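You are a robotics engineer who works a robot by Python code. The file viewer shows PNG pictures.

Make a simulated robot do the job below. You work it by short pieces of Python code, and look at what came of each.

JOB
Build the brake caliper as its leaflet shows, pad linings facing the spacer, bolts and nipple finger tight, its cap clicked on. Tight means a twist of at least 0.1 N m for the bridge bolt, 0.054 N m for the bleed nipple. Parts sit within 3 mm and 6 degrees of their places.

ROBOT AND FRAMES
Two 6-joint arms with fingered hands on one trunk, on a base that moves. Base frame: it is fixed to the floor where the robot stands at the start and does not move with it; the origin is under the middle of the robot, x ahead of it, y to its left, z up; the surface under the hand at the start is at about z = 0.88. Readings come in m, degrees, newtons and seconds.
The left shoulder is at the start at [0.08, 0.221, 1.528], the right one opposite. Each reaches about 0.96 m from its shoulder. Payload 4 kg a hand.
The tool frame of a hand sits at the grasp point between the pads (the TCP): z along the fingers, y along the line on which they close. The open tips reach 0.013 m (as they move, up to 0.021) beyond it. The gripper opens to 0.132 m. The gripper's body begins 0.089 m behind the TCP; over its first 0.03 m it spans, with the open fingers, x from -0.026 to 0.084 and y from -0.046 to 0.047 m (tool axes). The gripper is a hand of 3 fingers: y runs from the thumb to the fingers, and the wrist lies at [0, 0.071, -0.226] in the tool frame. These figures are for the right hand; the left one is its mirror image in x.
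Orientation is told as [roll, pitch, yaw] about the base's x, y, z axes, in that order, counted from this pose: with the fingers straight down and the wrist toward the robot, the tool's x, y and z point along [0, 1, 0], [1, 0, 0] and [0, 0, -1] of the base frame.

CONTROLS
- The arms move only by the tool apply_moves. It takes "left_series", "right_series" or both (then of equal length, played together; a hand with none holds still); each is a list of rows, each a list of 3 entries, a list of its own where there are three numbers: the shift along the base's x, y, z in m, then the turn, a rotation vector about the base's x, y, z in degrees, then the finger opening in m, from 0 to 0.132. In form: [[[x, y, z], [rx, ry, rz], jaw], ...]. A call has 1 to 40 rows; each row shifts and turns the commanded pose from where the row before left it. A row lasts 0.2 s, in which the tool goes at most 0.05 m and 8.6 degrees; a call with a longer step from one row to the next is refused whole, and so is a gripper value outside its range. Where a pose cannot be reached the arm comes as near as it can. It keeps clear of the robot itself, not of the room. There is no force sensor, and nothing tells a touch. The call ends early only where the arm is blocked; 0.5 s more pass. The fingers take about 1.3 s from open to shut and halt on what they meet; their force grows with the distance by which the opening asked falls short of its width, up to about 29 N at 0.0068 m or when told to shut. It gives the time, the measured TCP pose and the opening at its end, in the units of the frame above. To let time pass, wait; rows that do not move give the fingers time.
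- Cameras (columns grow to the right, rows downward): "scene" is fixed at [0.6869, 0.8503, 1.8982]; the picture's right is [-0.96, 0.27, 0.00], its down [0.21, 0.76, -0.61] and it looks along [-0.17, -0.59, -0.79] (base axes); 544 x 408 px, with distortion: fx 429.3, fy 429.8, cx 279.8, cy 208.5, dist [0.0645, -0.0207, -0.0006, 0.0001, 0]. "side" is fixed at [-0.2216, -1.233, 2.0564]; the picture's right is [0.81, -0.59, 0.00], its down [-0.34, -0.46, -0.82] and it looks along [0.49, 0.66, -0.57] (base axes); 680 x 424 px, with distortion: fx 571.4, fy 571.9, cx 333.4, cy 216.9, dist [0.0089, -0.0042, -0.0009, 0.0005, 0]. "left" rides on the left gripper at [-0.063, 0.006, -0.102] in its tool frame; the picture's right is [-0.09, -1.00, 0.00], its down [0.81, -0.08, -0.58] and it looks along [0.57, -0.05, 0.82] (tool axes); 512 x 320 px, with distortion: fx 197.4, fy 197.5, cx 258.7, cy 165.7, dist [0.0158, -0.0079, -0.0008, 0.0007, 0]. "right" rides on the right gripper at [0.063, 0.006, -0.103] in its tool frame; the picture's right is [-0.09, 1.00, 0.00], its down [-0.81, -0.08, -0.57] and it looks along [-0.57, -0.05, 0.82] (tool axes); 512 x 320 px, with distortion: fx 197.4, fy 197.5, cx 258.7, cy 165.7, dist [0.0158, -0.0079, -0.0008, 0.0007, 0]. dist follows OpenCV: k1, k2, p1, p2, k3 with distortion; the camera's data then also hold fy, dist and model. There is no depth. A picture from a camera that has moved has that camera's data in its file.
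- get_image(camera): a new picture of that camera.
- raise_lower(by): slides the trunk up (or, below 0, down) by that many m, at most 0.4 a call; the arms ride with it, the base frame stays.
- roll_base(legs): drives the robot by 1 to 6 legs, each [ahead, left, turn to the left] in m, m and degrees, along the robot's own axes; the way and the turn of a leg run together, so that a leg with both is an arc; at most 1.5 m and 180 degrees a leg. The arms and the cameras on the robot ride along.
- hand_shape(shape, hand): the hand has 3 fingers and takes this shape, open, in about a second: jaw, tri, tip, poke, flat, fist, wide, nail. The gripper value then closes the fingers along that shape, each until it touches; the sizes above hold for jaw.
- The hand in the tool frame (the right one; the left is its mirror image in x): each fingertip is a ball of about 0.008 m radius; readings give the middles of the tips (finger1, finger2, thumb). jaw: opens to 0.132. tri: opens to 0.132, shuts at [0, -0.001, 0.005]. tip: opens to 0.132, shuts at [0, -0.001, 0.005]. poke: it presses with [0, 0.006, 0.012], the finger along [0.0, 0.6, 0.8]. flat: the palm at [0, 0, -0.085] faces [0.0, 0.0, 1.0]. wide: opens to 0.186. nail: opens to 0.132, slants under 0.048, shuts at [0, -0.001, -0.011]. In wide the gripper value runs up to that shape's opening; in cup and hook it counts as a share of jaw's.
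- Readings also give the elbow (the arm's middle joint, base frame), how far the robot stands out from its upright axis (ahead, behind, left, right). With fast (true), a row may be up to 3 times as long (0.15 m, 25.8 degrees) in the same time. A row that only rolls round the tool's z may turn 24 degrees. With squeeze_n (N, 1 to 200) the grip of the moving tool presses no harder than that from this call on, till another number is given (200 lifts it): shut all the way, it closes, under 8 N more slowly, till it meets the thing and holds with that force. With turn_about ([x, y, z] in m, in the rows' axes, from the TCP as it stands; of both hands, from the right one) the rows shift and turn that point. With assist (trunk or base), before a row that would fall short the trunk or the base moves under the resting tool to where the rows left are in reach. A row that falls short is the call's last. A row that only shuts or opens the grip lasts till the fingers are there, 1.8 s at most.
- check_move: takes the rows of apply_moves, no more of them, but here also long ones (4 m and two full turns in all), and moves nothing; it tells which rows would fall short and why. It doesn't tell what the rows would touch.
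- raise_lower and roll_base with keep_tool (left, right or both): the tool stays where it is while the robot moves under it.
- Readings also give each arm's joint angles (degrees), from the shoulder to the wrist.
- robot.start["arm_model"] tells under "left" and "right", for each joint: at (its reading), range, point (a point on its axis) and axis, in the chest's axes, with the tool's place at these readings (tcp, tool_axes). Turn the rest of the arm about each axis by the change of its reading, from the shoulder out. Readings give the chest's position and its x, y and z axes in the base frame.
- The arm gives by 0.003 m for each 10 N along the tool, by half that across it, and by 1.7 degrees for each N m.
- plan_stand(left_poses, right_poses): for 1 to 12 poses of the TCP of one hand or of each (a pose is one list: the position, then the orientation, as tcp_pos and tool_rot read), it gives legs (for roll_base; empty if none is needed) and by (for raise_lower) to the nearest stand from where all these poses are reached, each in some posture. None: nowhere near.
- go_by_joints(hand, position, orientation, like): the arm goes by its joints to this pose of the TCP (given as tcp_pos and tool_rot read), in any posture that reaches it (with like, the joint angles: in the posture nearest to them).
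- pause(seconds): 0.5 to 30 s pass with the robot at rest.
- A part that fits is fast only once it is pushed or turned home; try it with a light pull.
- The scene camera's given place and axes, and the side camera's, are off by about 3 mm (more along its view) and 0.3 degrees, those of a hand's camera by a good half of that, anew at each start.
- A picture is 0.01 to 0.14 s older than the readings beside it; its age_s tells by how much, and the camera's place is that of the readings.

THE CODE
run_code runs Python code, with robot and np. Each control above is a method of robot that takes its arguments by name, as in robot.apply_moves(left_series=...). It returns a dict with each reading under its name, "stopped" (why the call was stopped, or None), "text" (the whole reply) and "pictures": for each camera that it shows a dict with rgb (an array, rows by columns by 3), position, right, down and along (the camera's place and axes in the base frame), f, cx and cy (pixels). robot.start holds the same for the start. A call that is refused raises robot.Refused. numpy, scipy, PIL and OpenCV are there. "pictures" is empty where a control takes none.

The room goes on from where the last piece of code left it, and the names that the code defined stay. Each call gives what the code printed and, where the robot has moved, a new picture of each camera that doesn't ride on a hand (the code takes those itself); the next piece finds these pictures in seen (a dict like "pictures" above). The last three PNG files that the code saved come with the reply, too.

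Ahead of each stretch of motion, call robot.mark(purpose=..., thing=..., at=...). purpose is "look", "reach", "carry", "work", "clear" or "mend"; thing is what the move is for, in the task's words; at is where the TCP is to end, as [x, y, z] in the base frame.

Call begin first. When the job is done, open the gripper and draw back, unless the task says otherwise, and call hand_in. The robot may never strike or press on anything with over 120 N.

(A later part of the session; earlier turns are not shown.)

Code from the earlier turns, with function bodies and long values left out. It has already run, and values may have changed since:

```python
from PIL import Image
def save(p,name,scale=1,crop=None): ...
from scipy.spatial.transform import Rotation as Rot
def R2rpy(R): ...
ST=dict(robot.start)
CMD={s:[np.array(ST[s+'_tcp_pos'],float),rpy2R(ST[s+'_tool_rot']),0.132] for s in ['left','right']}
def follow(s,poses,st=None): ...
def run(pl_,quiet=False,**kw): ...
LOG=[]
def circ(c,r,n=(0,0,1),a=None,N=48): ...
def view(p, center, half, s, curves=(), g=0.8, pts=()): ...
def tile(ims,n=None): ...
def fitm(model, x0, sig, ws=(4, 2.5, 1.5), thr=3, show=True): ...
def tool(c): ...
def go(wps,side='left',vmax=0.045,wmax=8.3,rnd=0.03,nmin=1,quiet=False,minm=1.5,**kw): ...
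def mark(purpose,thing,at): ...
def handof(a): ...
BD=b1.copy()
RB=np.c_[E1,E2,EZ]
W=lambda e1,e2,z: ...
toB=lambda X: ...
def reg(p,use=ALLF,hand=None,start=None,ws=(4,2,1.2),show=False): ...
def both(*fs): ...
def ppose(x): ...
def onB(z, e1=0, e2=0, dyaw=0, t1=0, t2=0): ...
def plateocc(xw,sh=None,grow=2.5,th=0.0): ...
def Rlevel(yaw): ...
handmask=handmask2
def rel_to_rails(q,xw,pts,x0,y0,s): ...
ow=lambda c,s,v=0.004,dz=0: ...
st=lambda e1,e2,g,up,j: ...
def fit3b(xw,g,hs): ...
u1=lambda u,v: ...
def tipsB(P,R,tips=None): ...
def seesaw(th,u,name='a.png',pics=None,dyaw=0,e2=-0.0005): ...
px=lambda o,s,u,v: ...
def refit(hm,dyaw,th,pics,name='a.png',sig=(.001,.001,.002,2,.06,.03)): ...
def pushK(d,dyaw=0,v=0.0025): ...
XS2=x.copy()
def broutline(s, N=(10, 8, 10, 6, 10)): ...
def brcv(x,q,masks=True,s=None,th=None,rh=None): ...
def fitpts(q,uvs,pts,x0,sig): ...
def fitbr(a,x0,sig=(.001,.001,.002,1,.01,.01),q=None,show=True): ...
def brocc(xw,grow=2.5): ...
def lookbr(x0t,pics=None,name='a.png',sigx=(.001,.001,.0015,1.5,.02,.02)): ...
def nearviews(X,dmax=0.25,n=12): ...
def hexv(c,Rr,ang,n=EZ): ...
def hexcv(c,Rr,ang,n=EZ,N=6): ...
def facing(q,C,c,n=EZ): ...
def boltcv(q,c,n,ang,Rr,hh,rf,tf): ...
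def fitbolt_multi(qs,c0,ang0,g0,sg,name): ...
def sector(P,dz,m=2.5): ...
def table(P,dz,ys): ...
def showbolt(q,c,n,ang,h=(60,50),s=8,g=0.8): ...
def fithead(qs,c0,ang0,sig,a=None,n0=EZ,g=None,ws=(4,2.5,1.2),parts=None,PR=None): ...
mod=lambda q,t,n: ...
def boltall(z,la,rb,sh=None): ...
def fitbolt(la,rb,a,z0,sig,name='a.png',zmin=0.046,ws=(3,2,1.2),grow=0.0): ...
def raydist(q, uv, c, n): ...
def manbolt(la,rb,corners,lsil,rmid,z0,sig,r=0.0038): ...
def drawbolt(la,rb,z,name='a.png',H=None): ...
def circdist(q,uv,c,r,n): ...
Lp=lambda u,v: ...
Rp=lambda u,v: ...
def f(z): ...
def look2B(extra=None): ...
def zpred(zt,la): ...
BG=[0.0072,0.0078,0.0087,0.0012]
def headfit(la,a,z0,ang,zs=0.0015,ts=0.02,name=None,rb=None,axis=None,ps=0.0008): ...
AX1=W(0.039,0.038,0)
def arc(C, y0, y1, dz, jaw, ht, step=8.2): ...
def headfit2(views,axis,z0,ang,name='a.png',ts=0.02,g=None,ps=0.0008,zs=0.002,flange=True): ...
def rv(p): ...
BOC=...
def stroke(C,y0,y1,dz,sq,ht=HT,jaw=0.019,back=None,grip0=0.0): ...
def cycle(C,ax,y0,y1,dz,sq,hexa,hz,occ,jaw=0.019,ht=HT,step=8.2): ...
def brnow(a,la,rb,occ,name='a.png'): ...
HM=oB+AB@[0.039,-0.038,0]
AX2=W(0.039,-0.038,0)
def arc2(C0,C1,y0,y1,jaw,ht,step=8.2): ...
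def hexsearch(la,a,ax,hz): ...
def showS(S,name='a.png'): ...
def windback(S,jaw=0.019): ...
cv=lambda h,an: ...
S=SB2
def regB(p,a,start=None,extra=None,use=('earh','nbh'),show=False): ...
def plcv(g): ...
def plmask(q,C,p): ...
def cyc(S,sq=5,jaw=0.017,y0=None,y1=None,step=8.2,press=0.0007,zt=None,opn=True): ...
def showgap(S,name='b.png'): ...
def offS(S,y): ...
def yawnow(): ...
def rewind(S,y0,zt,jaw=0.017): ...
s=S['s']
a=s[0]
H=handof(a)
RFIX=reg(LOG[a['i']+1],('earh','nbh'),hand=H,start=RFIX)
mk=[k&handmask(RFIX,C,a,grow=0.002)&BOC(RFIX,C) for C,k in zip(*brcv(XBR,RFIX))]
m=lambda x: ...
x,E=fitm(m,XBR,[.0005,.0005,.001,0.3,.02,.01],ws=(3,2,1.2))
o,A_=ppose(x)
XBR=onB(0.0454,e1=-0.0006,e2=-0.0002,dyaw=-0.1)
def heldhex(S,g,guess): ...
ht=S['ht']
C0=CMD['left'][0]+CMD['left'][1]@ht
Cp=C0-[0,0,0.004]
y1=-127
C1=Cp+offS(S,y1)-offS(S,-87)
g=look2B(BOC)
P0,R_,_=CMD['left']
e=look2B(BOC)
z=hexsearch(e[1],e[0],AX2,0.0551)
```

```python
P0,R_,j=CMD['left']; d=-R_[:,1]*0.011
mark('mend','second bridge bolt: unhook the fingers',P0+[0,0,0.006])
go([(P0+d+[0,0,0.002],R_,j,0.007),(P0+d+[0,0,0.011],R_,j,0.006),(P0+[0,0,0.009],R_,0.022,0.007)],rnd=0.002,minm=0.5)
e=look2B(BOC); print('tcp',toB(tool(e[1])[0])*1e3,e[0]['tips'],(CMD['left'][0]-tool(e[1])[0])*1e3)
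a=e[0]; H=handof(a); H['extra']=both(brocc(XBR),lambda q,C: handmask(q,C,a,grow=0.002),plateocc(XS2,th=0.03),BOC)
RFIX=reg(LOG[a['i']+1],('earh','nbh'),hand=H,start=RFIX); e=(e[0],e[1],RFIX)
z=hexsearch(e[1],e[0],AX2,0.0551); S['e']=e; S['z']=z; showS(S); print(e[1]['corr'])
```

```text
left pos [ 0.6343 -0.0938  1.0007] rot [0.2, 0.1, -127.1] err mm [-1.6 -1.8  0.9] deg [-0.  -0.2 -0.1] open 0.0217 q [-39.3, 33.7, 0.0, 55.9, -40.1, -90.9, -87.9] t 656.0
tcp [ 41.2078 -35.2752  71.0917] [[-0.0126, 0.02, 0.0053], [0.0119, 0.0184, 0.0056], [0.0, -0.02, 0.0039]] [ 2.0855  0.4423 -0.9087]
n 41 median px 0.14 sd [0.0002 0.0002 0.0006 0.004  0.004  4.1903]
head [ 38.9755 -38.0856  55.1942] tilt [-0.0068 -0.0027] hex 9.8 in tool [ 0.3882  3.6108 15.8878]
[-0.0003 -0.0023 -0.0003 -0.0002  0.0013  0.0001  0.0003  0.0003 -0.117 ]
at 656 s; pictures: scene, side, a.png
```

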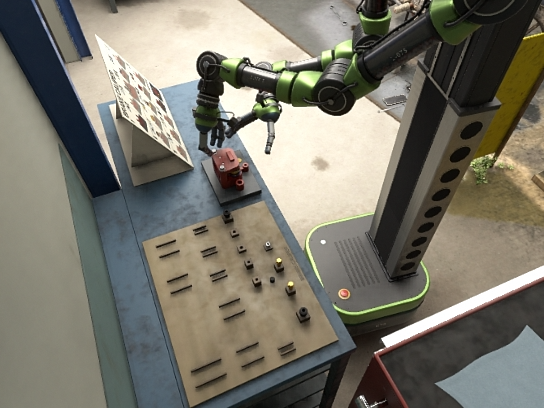

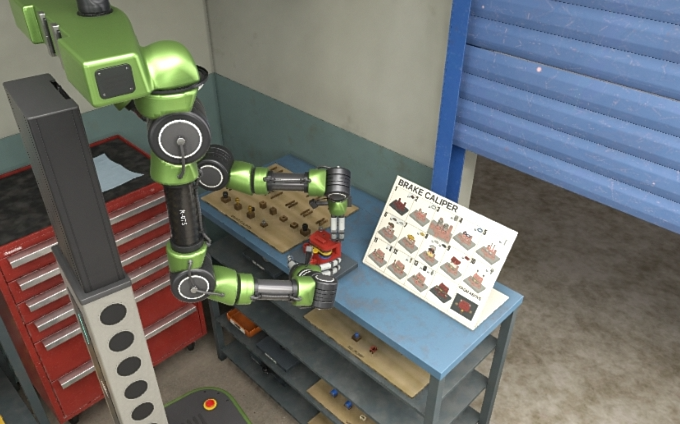

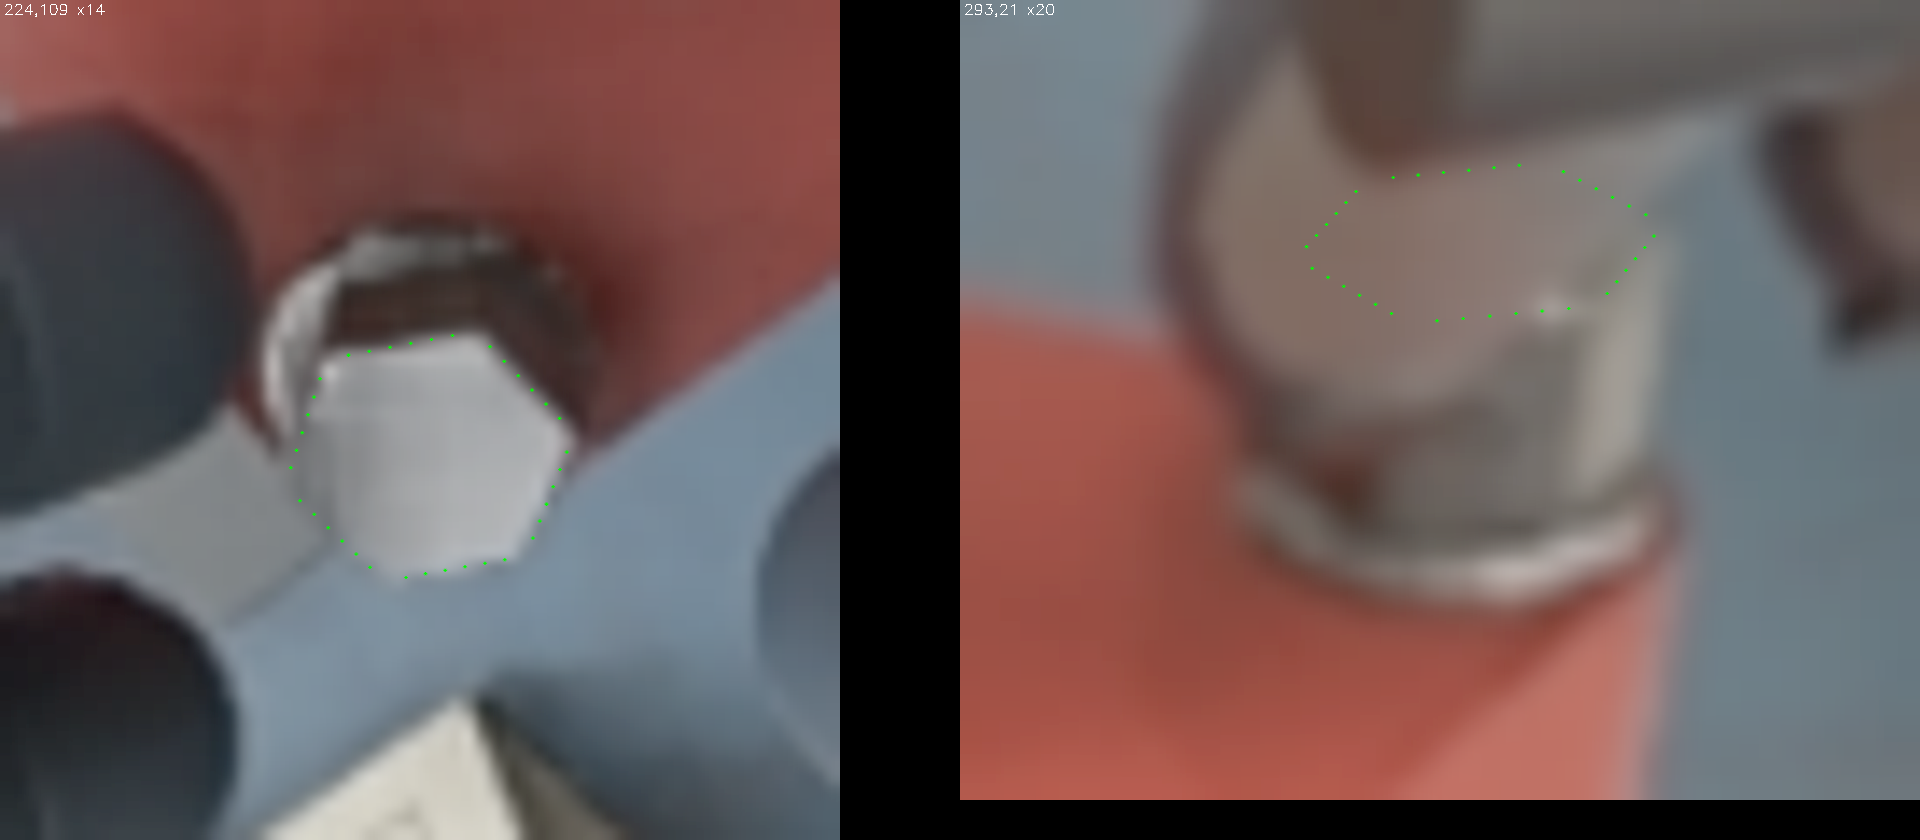

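```python
def brtilt(a,rb,name='c.png'):
    mk=[k&handmask(rb,C,a,grow=0.002)&BOC(rb,C) for C,k in zip(*brcv(XBR,rb))]
    m=lambda x:[(rb,C,'any',True,k) for C,k in zip(brcv(x,rb,False)[0],mk)]
    x,E=fitm(m,XBR,[.0005,.0005,.001,0.3,.02,.01],ws=(3,2,1.2),show=False); o,A_=ppose(x); print([toB(o+A_@v)*1e3 for v in([0.039,0.038,0],[0.039,-0.038,0],[-0.017,0,0])],RB.T@A_[:,2]); return x
x=brtilt(a,RFIX); o,A_=ppose(x); zb_=(o+A_@[0.039,-0.038,0])[2]-BD[2]
cv=[circ(AX2+[0,0,zb_],0.0087,N=40),circ(AX2+[0,0,zb_+0.0012],0.0087,N=40),np.vstack(hexcv(AX2+[0,0,0.0552],BG[0],9.8)),brcv(x,RFIX)[0][0]]
cv1=[circ(AX1+[0,0,0.0453],0.0087,N=40),circ(AX1+[0,0,0.058-0.009],0.0087,N=40),np.vstack(hexcv(AX1+[0,0,0.058],BG[0],23.7)),brcv(x,RFIX)[0][0]]
save(tile([view(RFIX,AX2+[0,0,0.049],(18,16),26,cv,g=0.6),view(RFIX,AX1+[0,0,0.051],(18,16),26,cv1,g=0.6)]),'a.png')
save(tile([view(rv(LOG[i]),W(-0.012,-0.02,0.036),(30,16),14,g=0.7) for i in (423,453,459,467,a['i']+1)],2),'b.png')
```

```text
[array([38.2487, 37.5184, 45.2352]), array([ 37.862 , -38.4797,  45.6112]), array([-17.9436,  -0.1947,  45.6356])] [0.0038 0.0049 1.    ]
at 656 s; pictures: a.png, b.png
```

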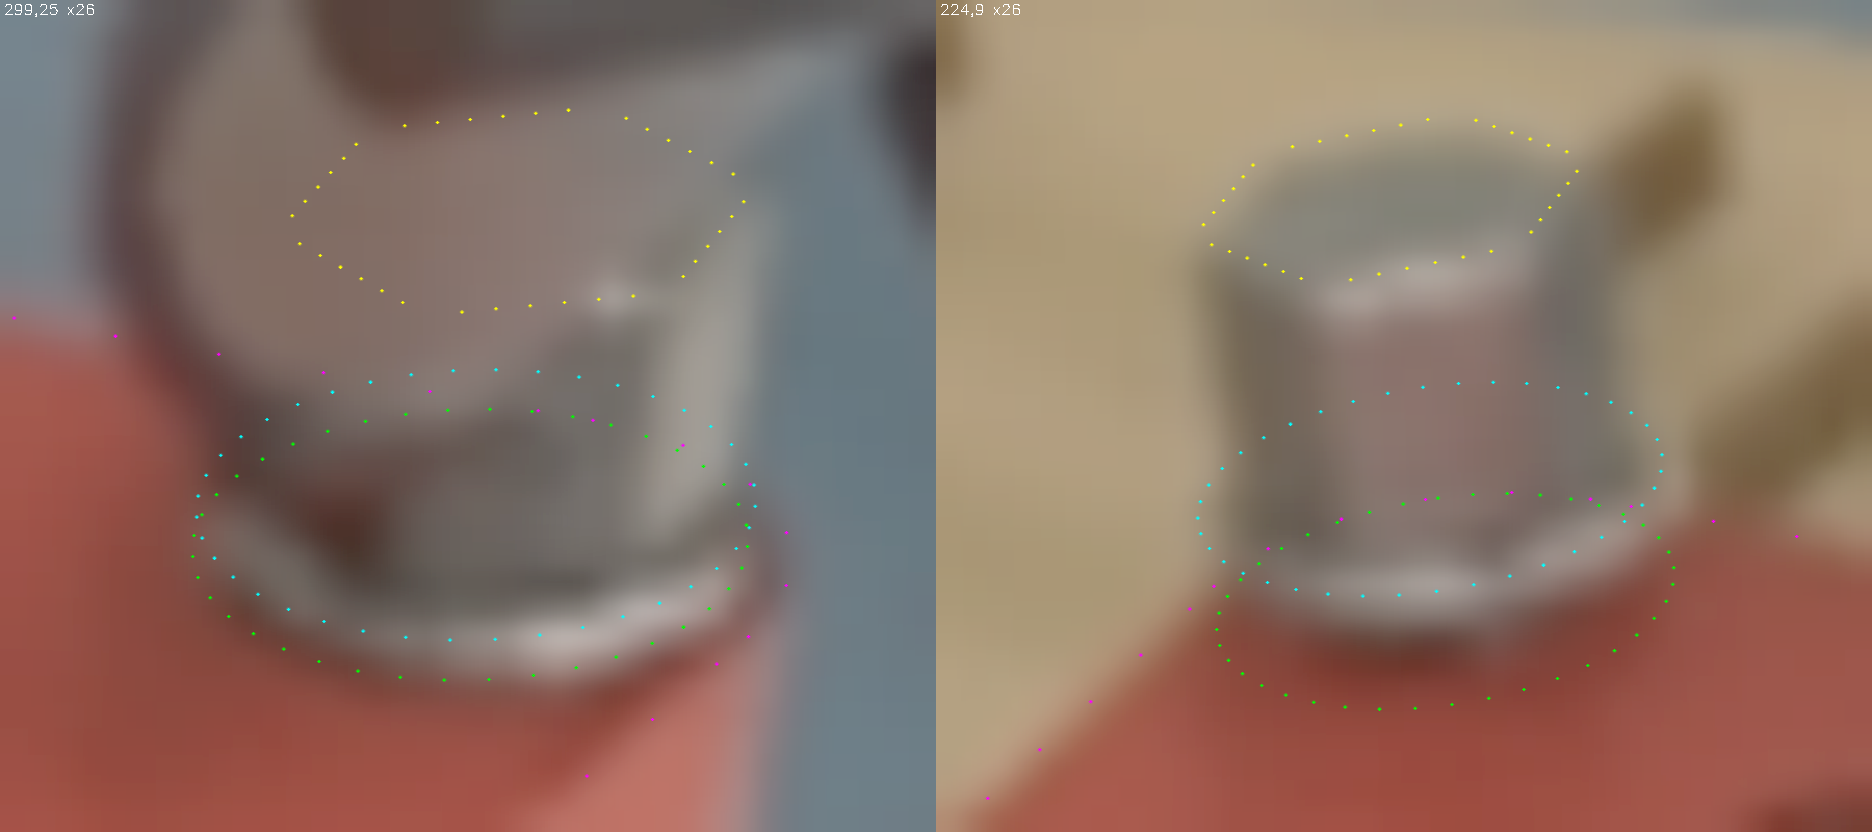

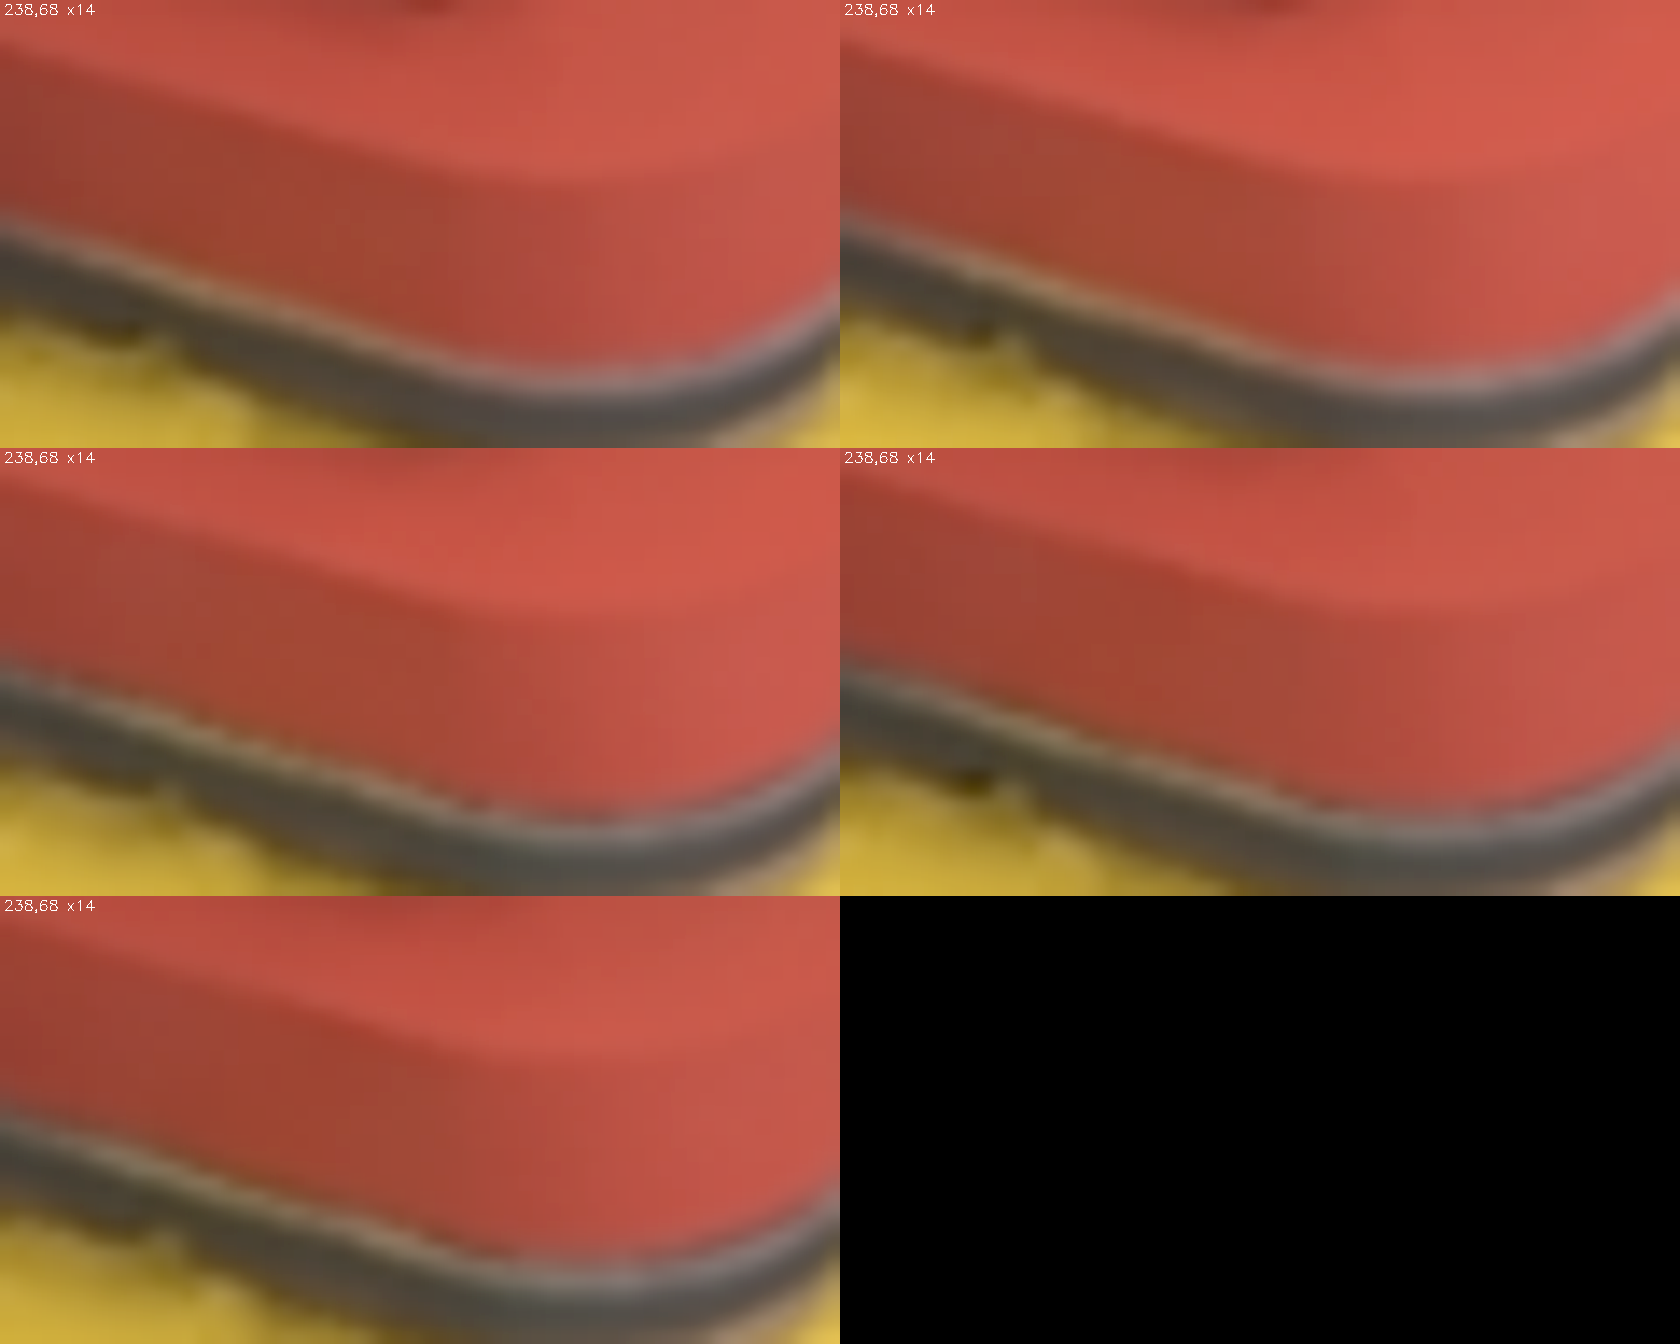

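```python
S['hex']=9.5; S['hz']=0.0552
HP2=np.array([-0.006,0.0005,0]); ov=CMD['left'][0]-tool(e[1])[0]
def pinchpose(S,y,z,ov): return [S['ax']+[0,0,z]+ov-Rlevel(y)@HP2,Rlevel(y)]
mark('work','second bridge bolt',HM+[0,0,0.016])
ya=-112.6
go([(*pinchpose(S,ya,0.066,ov),0.02,0.006),(*pinchpose(S,ya,0.0608,ov),0.02,0.004)],rnd=0.002,quiet=True)
s=look2B(BOC); P,R=tool(s[1]); print('tcp',toB(P)*1e3); z=hexsearch(s[1],s[0],AX2,0.0552); ov=CMD['left'][0]-P; S['s']=s
save(tile([view(s[1],AX2+[0,0,0.053],(36,32),12,[np.vstack(hexcv(z[:3],BG[0],z[5]))],g=0.7),view(s[2],AX2+[0,0,0.053],(30,24),16,g=0.6)]),'b.png')
```

```text
tcp [ 44.39   -40.0766  61.7726]
n 49 median px 0.26 sd [0.0002 0.0002 0.0005 0.0042 0.004  5.579 ]
head [ 38.9762 -37.9796  55.6392] tilt [-0.0205  0.0143] hex 8.9 in tool [-5.7214  1.0572  6.1216]
at 657 s; pictures: scene, side, b.png
```

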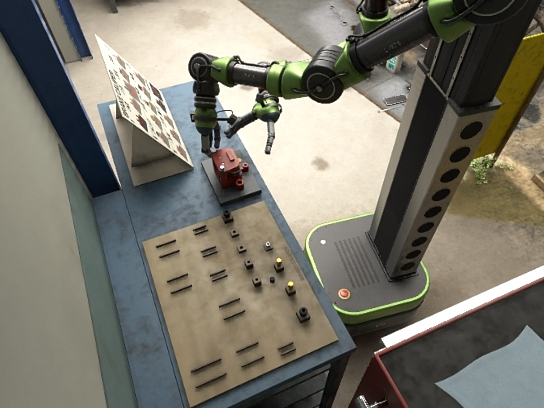

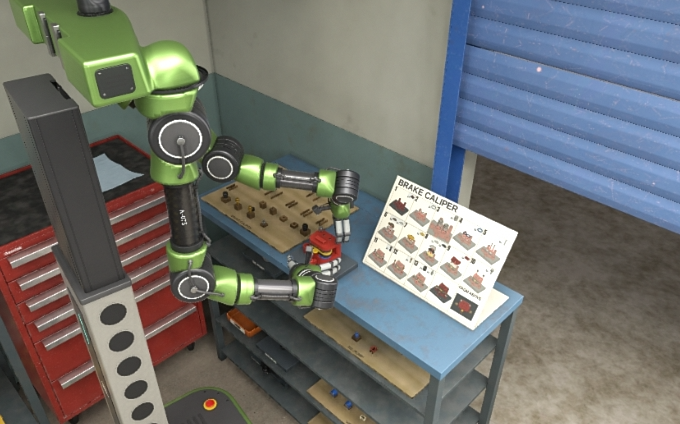

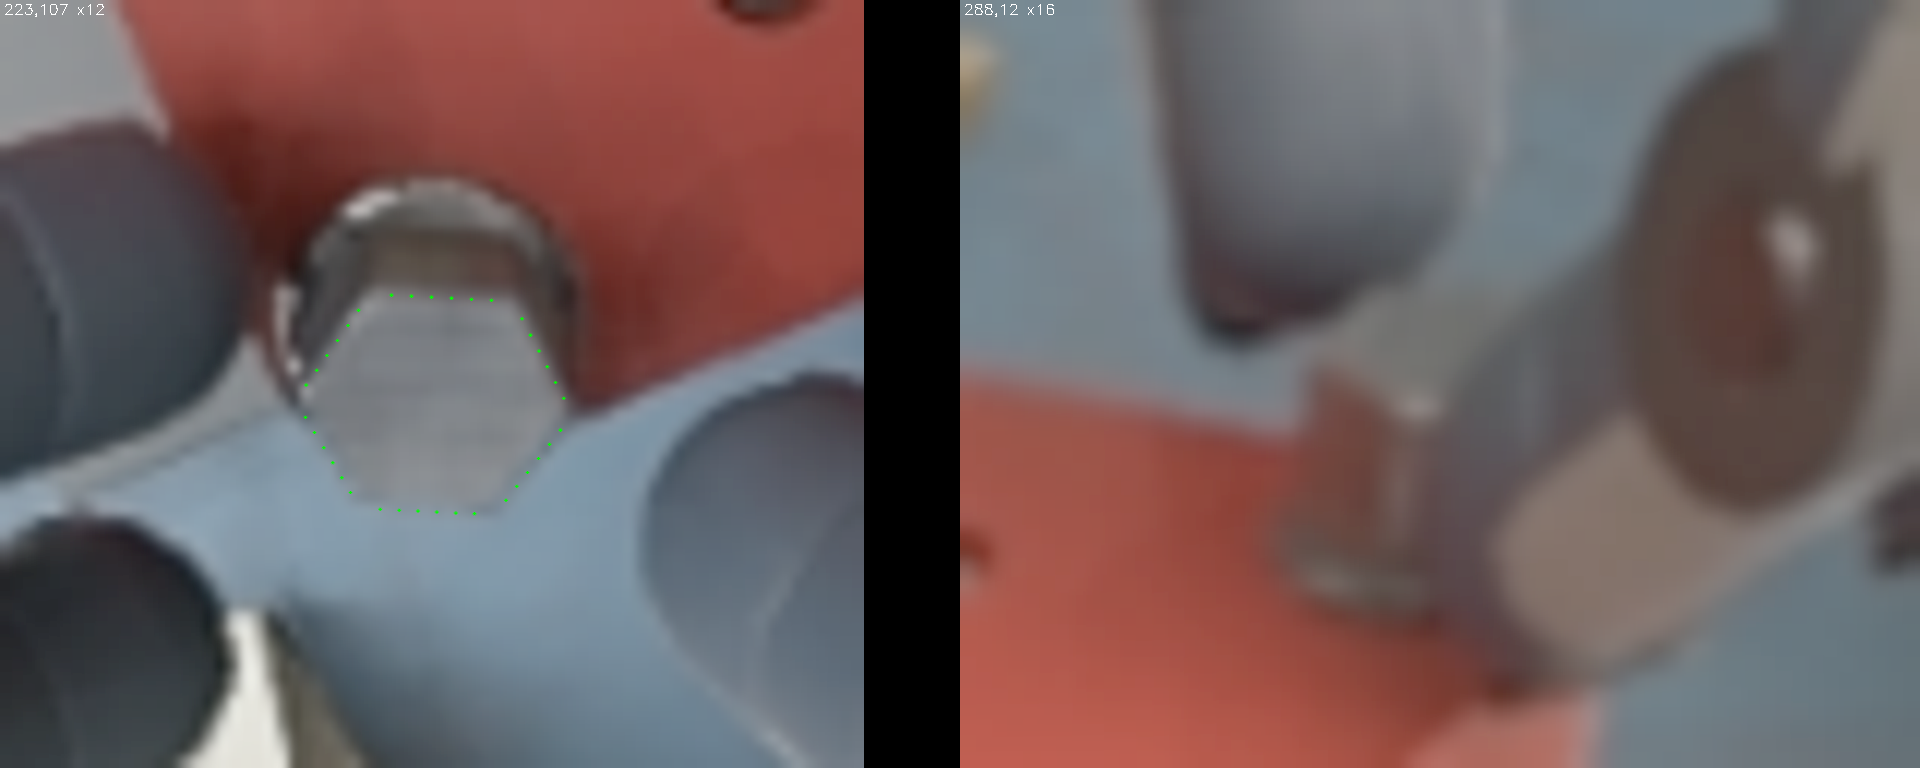

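```python
import inspect
s=look2B(BOC); P,R=tool(s[1]); print('tcp',toB(P)*1e3,'head in tool',R.T@(S['ax']+[0,0,S['hz']]-P)*1e3,'yaw',R2rpy(R),'cmd-vis',(CMD['left'][0]-P)*1e3)
print(tipsB(P,R), toB(S['ax'])*1e3, BG)
save(tile([np.array(Image.fromarray(s[1]['rgb']).resize((1024,640),Image.BICUBIC)),np.array(Image.fromarray(s[2]['rgb']).resize((1024,640),Image.BICUBIC))],1),'a.png')
S['s']=s; showgap(S,'b.png')
```

```text
tcp [ 44.396  -40.0834  61.7538] head in tool [-5.6994  1.0606  6.5424] yaw [   0.0864    0.1578 -113.1087] cmd-vis [ 2.1747 -0.1277 -1.8626]
[[ 24.7 -49.1  56.2]
 [ 45.3 -61.8  54.6]
 [ 54.9 -23.   57.9]] [ 39. -38.   0.] [0.0072, 0.0078, 0.0087, 0.0012]
at 657 s; pictures: a.png, b.png
```

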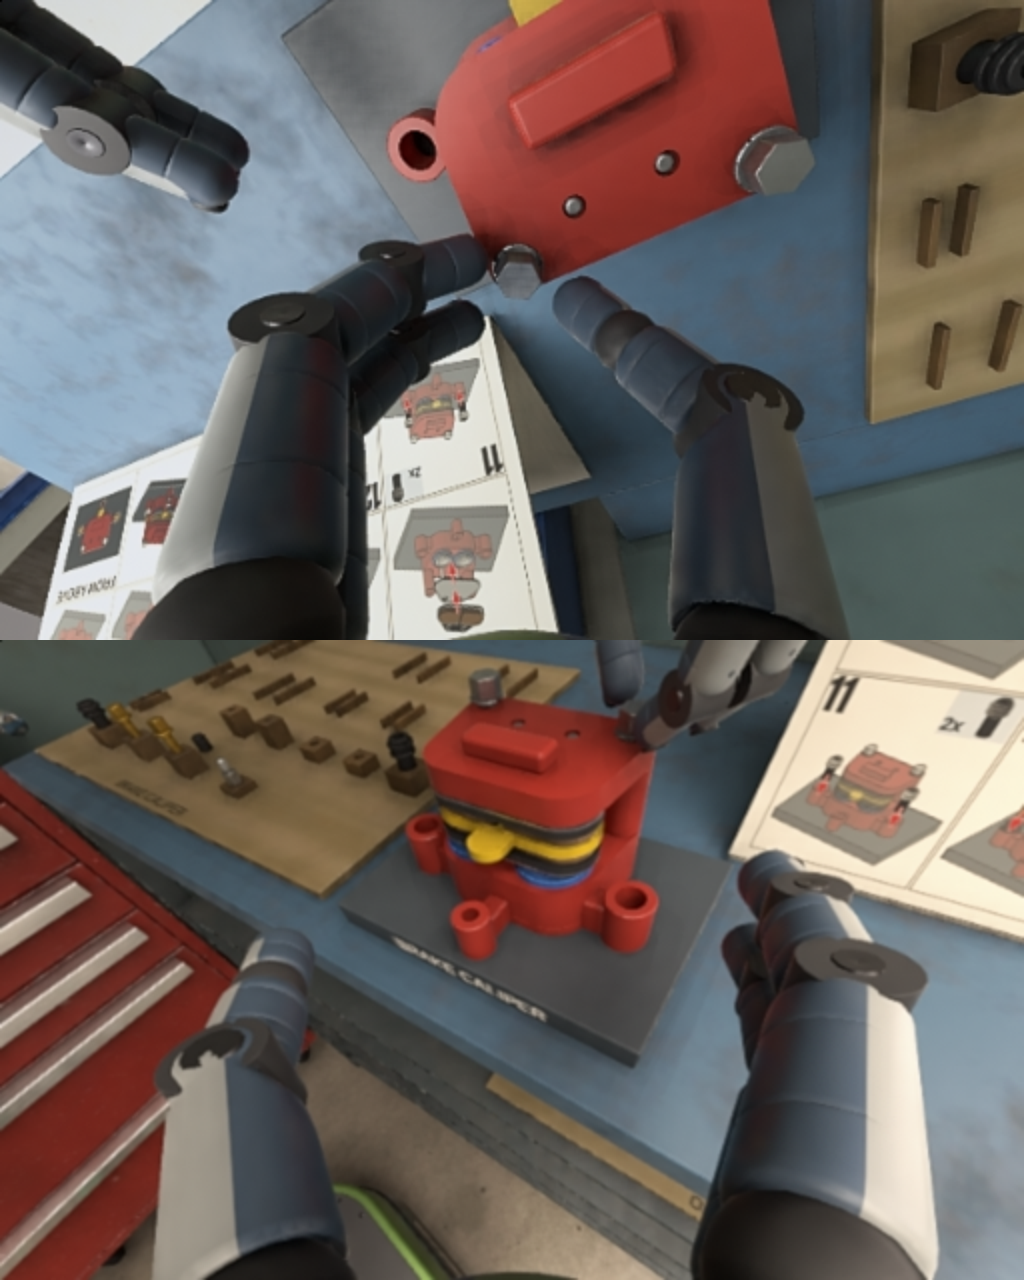

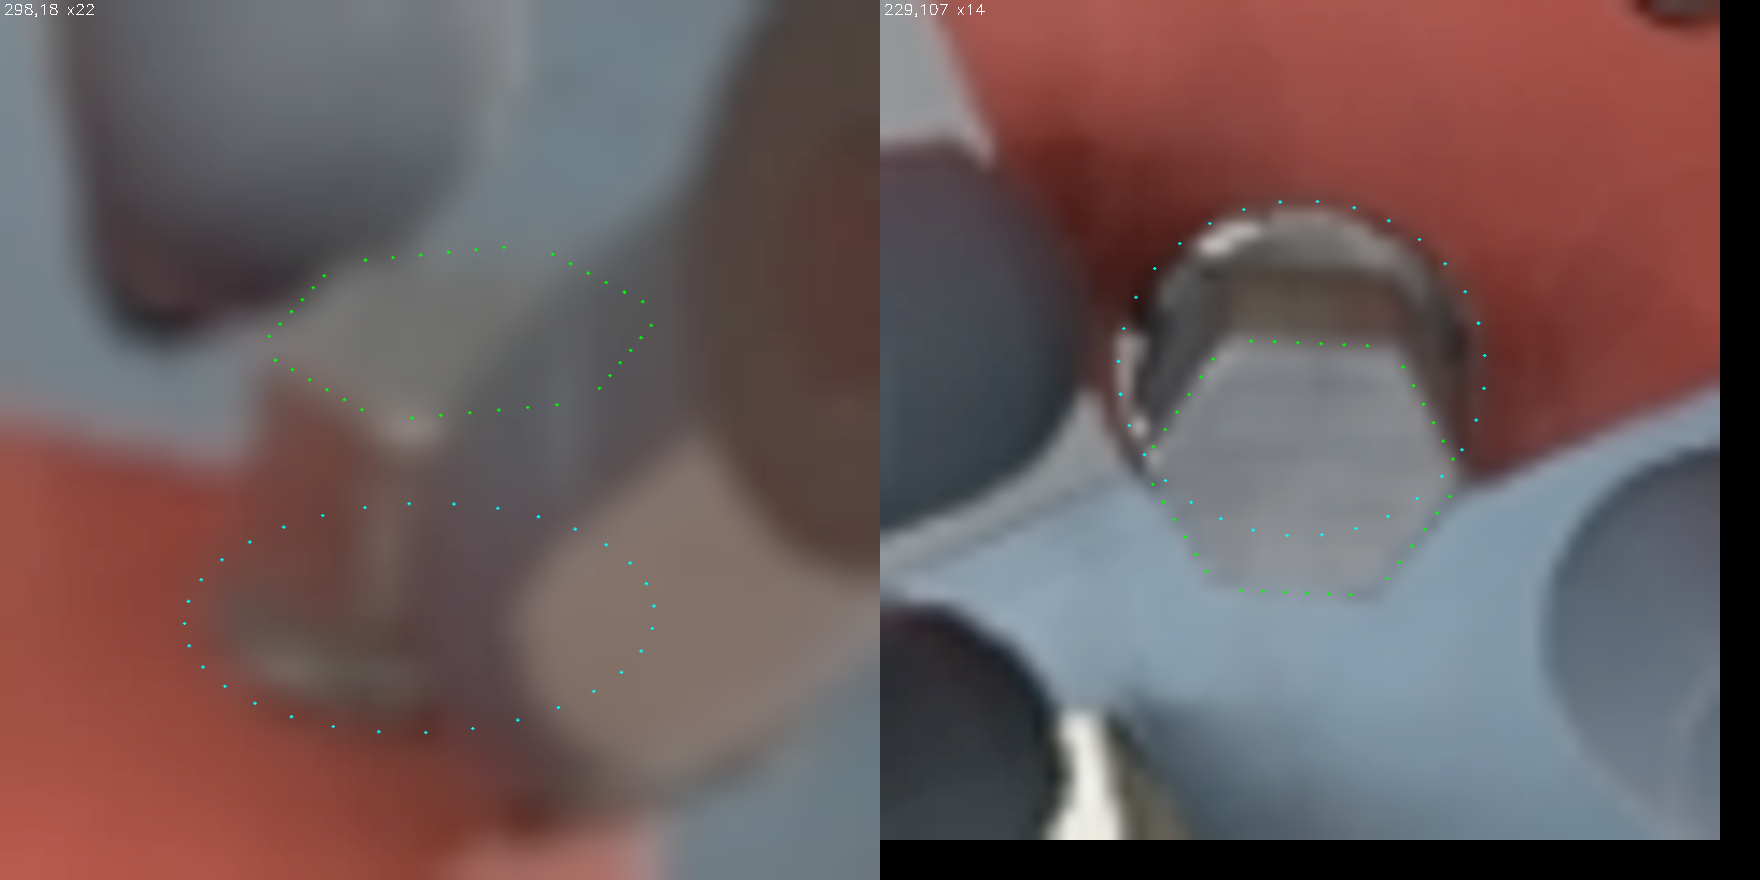

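```python
y0=-112.6
P1,R1=pinchpose(S,y0,0.0600,ov); P2,_=pinchpose(S,y0,0.0589,ov)
print((P1-CMD['left'][0])*1e3)
mark('work','bridge bolt',P2)
run({'left':[[P1,R1,0.02],[P1,R1,0.0],[P2,R1,0.0]]},quiet=True,squeeze_n=8)
def lookS(S,name='b.png',pr=True):
    s=look2B(BOC); S['s']=s; P,R=tool(s[1])
    if pr:
        print('tcp',np.round(toB(P)*1e3,1),'head in tool',np.round(R.T@(S['ax']+[0,0,S['hz']]-P)*1e3,1),'rpy',np.round(R2rpy(R),1),'cmd-vis',np.round((CMD['left'][0]-P)*1e3,1),'open',ST['left_opening'],'t',ST['time'])
        print(tipsB(P,R).tolist(), np.round(np.array(ST['left_fingertips'])*1e3,1).tolist())
    ax=S['ax']; cv=[np.vstack(hexcv(ax+[0,0,S['hz']],BG[0],S['hex'])),circ(ax+[0,0,0.0455],0.0087,N=32)]
    save(tile([view(s[2],ax+[0,0,0.051],(30,30),14,cv,g=0.6),view(s[1],ax+[0,0,0.051],(42,42),10,cv,g=0.7)]),name)
    return s
s=lookS(S)
```

```text
[ 0.0962 -0.5758 -1.7726]
tcp [ 45.  -41.5  59.4] head in tool [-6.9  0.2  4.2] rpy [  -0.     0.1 -113.2] cmd-vis [ 1.5  0.6 -2.4] open 0.0061 t 658.8
[[29.0, -45.7, 54.5], [53.5, -50.9, 56.2], [49.7, -32.1, 56.7]] [[-11.4, 12.0, 4.9], [12.2, 3.6, 3.2], [-0.9, -10.5, 2.7]]
at 659 s; pictures: scene, side, b.png
```

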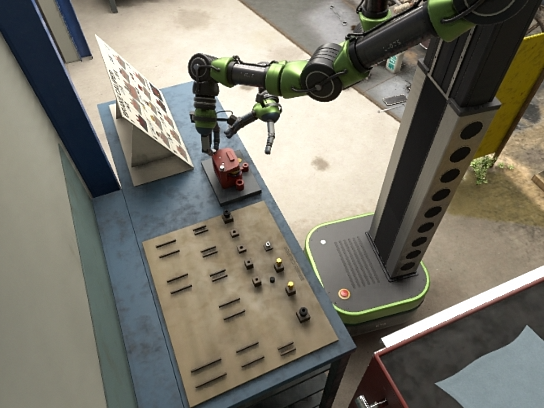

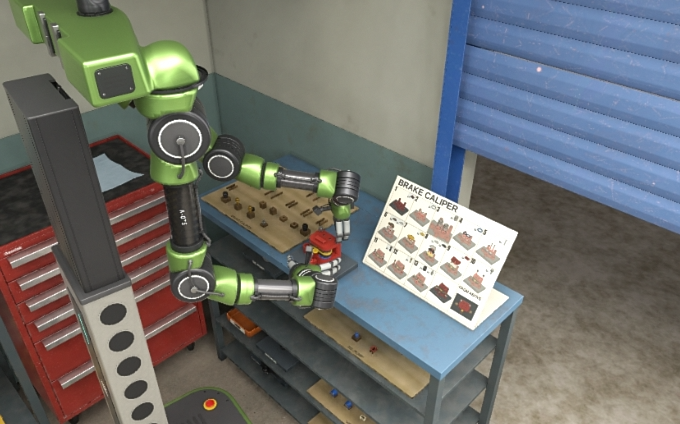

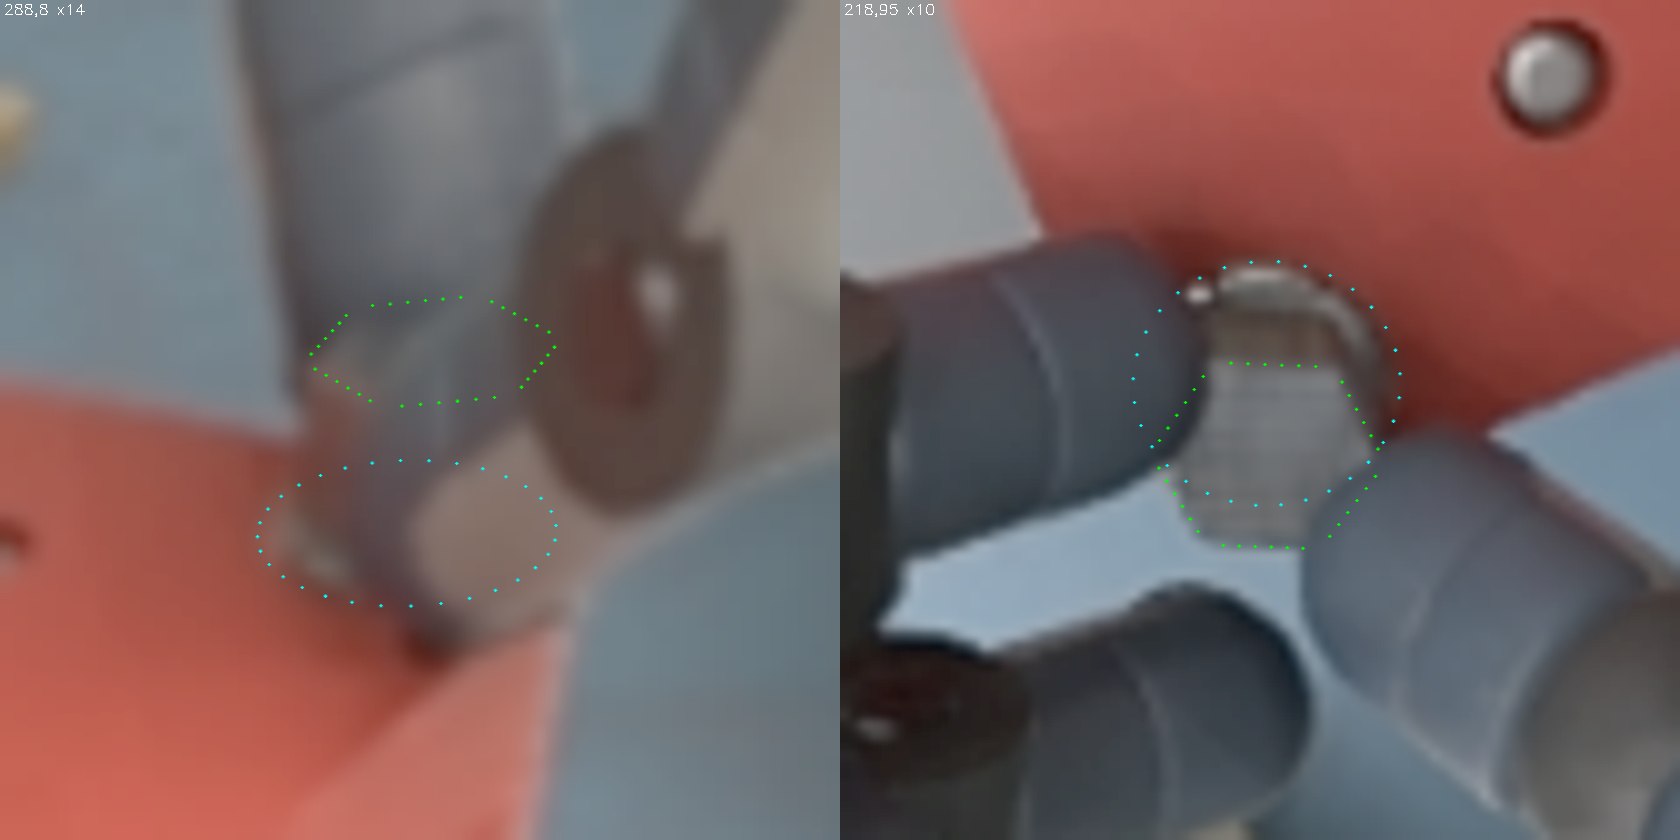

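```python
P,R=tool(s[1]); hp=R.T@(S['ax']+[0,0,S['hz']]-P); hp[2]=0
Pc,Rc,_=CMD['left']; C0=Pc+Rc@hp-[0,0,0.002]; C1=C0-[0,0,0.0005]
rows=[[C0-Rc@hp,Rc,0.0]]+arc2(C0,C1,-112.6,-140,0.0,hp,step=5)
run({'left':rows},quiet=True,squeeze_n=22)
s=lookS(S); z=hexsearch(s[1],s[0],S['ax'],S['hz'])
```

```text
tcp [ 44.2 -45.5  59.2] head in tool [-9.1  0.6  4. ] rpy [   0.1    0.5 -140.1] cmd-vis [-0.2  2.  -4.7] open 0.0052 t 660.9
[[28.3, -41.0, 54.1], [51.1, -54.9, 59.1], [49.5, -41.8, 58.6]] [[-12.2, 11.3, 5.0], [11.6, -0.9, 0.2], [-0.4, -6.4, 0.7]]
n 26 median px 0.14 sd [0.0002 0.0002 0.0007 0.004  0.004  4.9062]
head [ 38.9571 -38.0473  55.5857] tilt [-0.001 -0.   ] hex 8.1 in tool [-9.1265  0.6337  3.6296]
at 661 s; pictures: scene, side, b.png
```

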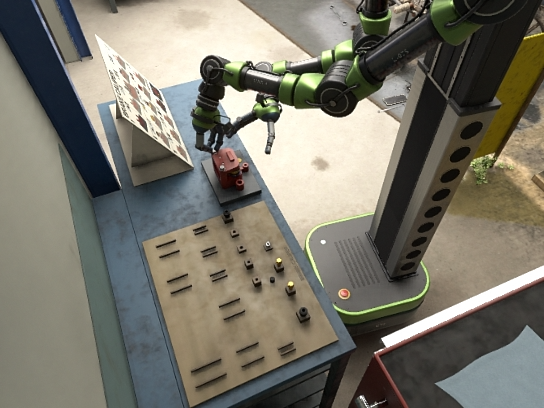

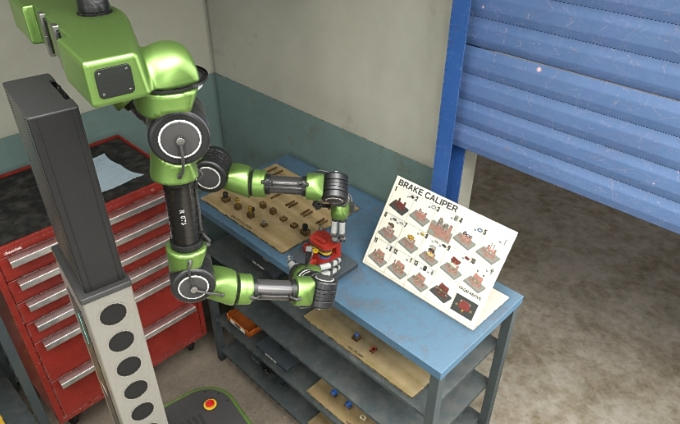

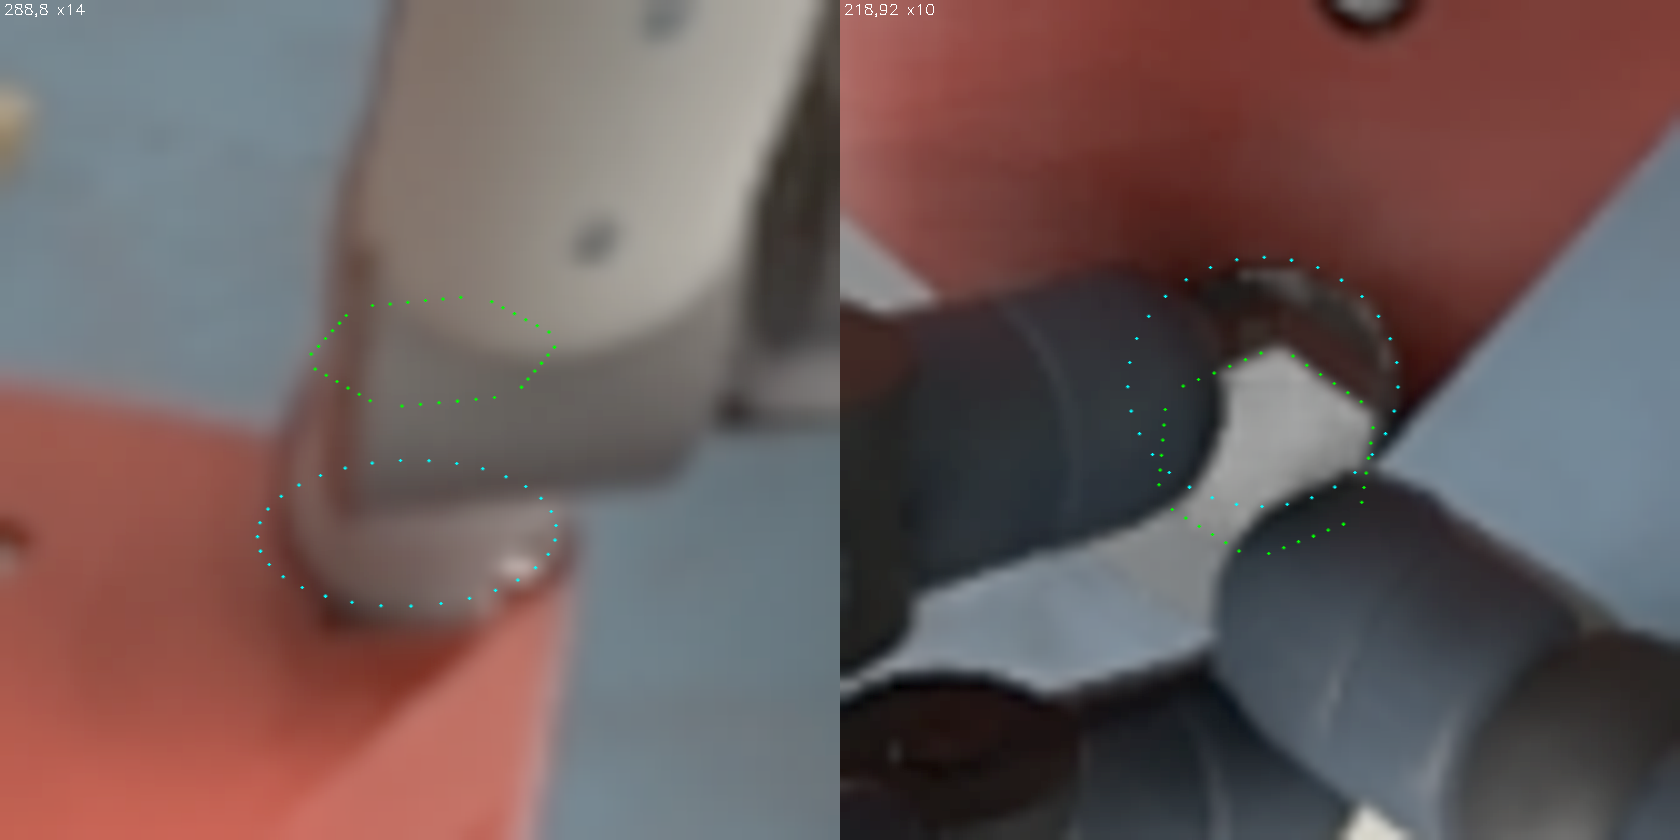

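```python
Rx=lambda a: Rot.from_euler('x',a,degrees=True).as_matrix()
HP3=np.array([-0.0055,-0.003,0.004])   # head axis point in the tool, at tip-centre level
def pp3(S,y,z,o,tilt=-6,hp=None):
    R=Rlevel(y)@Rx(tilt); return [S['ax']+[0,0,z]+o-R@(HP3 if hp is None else hp),R]
def arc3(S,y0,y1,z0,z1,o0,o1,jaw,t0=-6,t1=-6,step=5,hp=None):
    n=int(np.ceil(abs(y1-y0)/step))+1; u=np.r_[0.5,np.ones(n-2),0.5]; u=np.cumsum(u)/u.sum()
    return [pp3(S,y0+(y1-y0)*t,z0+(z1-z0)*t,o0+(o1-o0)*t,t0+(t1-t0)*t,hp)+[jaw] for t in u]
o3=np.array([0.0021,0.0001,-0.0016])
Pc,Rc,_=CMD['left']
up=[Pc+[0,0,0.0035],Rc,0.0]; up2=[Pc+[0,0,0.0065],Rc,0.02]
ya=-171
tgt=pp3(S,ya,0.0572,o3)
mid=[[up2[0]+(tgt[0]+[0,0,0.002]-up2[0])*t,Rlevel(-140+(ya+140)*t)@Rx(-6*t),0.02] for t in (0.2,0.45,0.7,0.9,1.0)]
rows=[up,up2,list(up2)]+mid+[tgt+[0.02]]
print(follow('left',rows+arc3(S,ya,-201,0.053,0.053,o3,o3,0.0))[0])
for r in rows: print(np.round(toB(r[0])*1e3,1))
```

```text
6.897884098932678
[ 44.3 -43.5  58. ]
[ 44.3 -43.5  61. ]
[ 44.3 -43.5  61. ]
[ 43.2 -43.5  61.2]
[ 41.7 -43.6  61.4]
[ 40.3 -43.7  61.6]
[ 39.2 -43.7  61.8]
[ 38.6 -43.7  61.9]
[ 38.6 -43.7  59.9]
at 661 s; pictures: none, as the robot has not moved
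```

```python
run({'left':rows},quiet=True)
s=lookS(S); z=hexsearch(s[1],s[0],S['ax'],S['hz'])
```

```text
tcp [ 37.4 -44.2  60.5] head in tool [-6.2 -2.2  5.1] rpy [   0.    -6.1 -171.4] cmd-vis [ 1.1  0.7 -0.6] open 0.0191 t 663.1
[[18.6, -32.3, 57.5], [20.2, -55.9, 57.6], [55.8, -44.3, 54.2]] [[-12.0, 18.3, 5.0], [11.6, 16.9, 4.7], [0.1, -19.0, 4.3]]
n 41 median px 0.13 sd [0.0001 0.0002 0.0005 0.004  0.004  3.547 ]
head [ 39.0888 -38.0279  55.6358] tilt [ 0.0029 -0.0022] hex 7.3 in tool [-6.2014 -2.2116  4.6796]
at 663 s; pictures: scene, side, b.png
```

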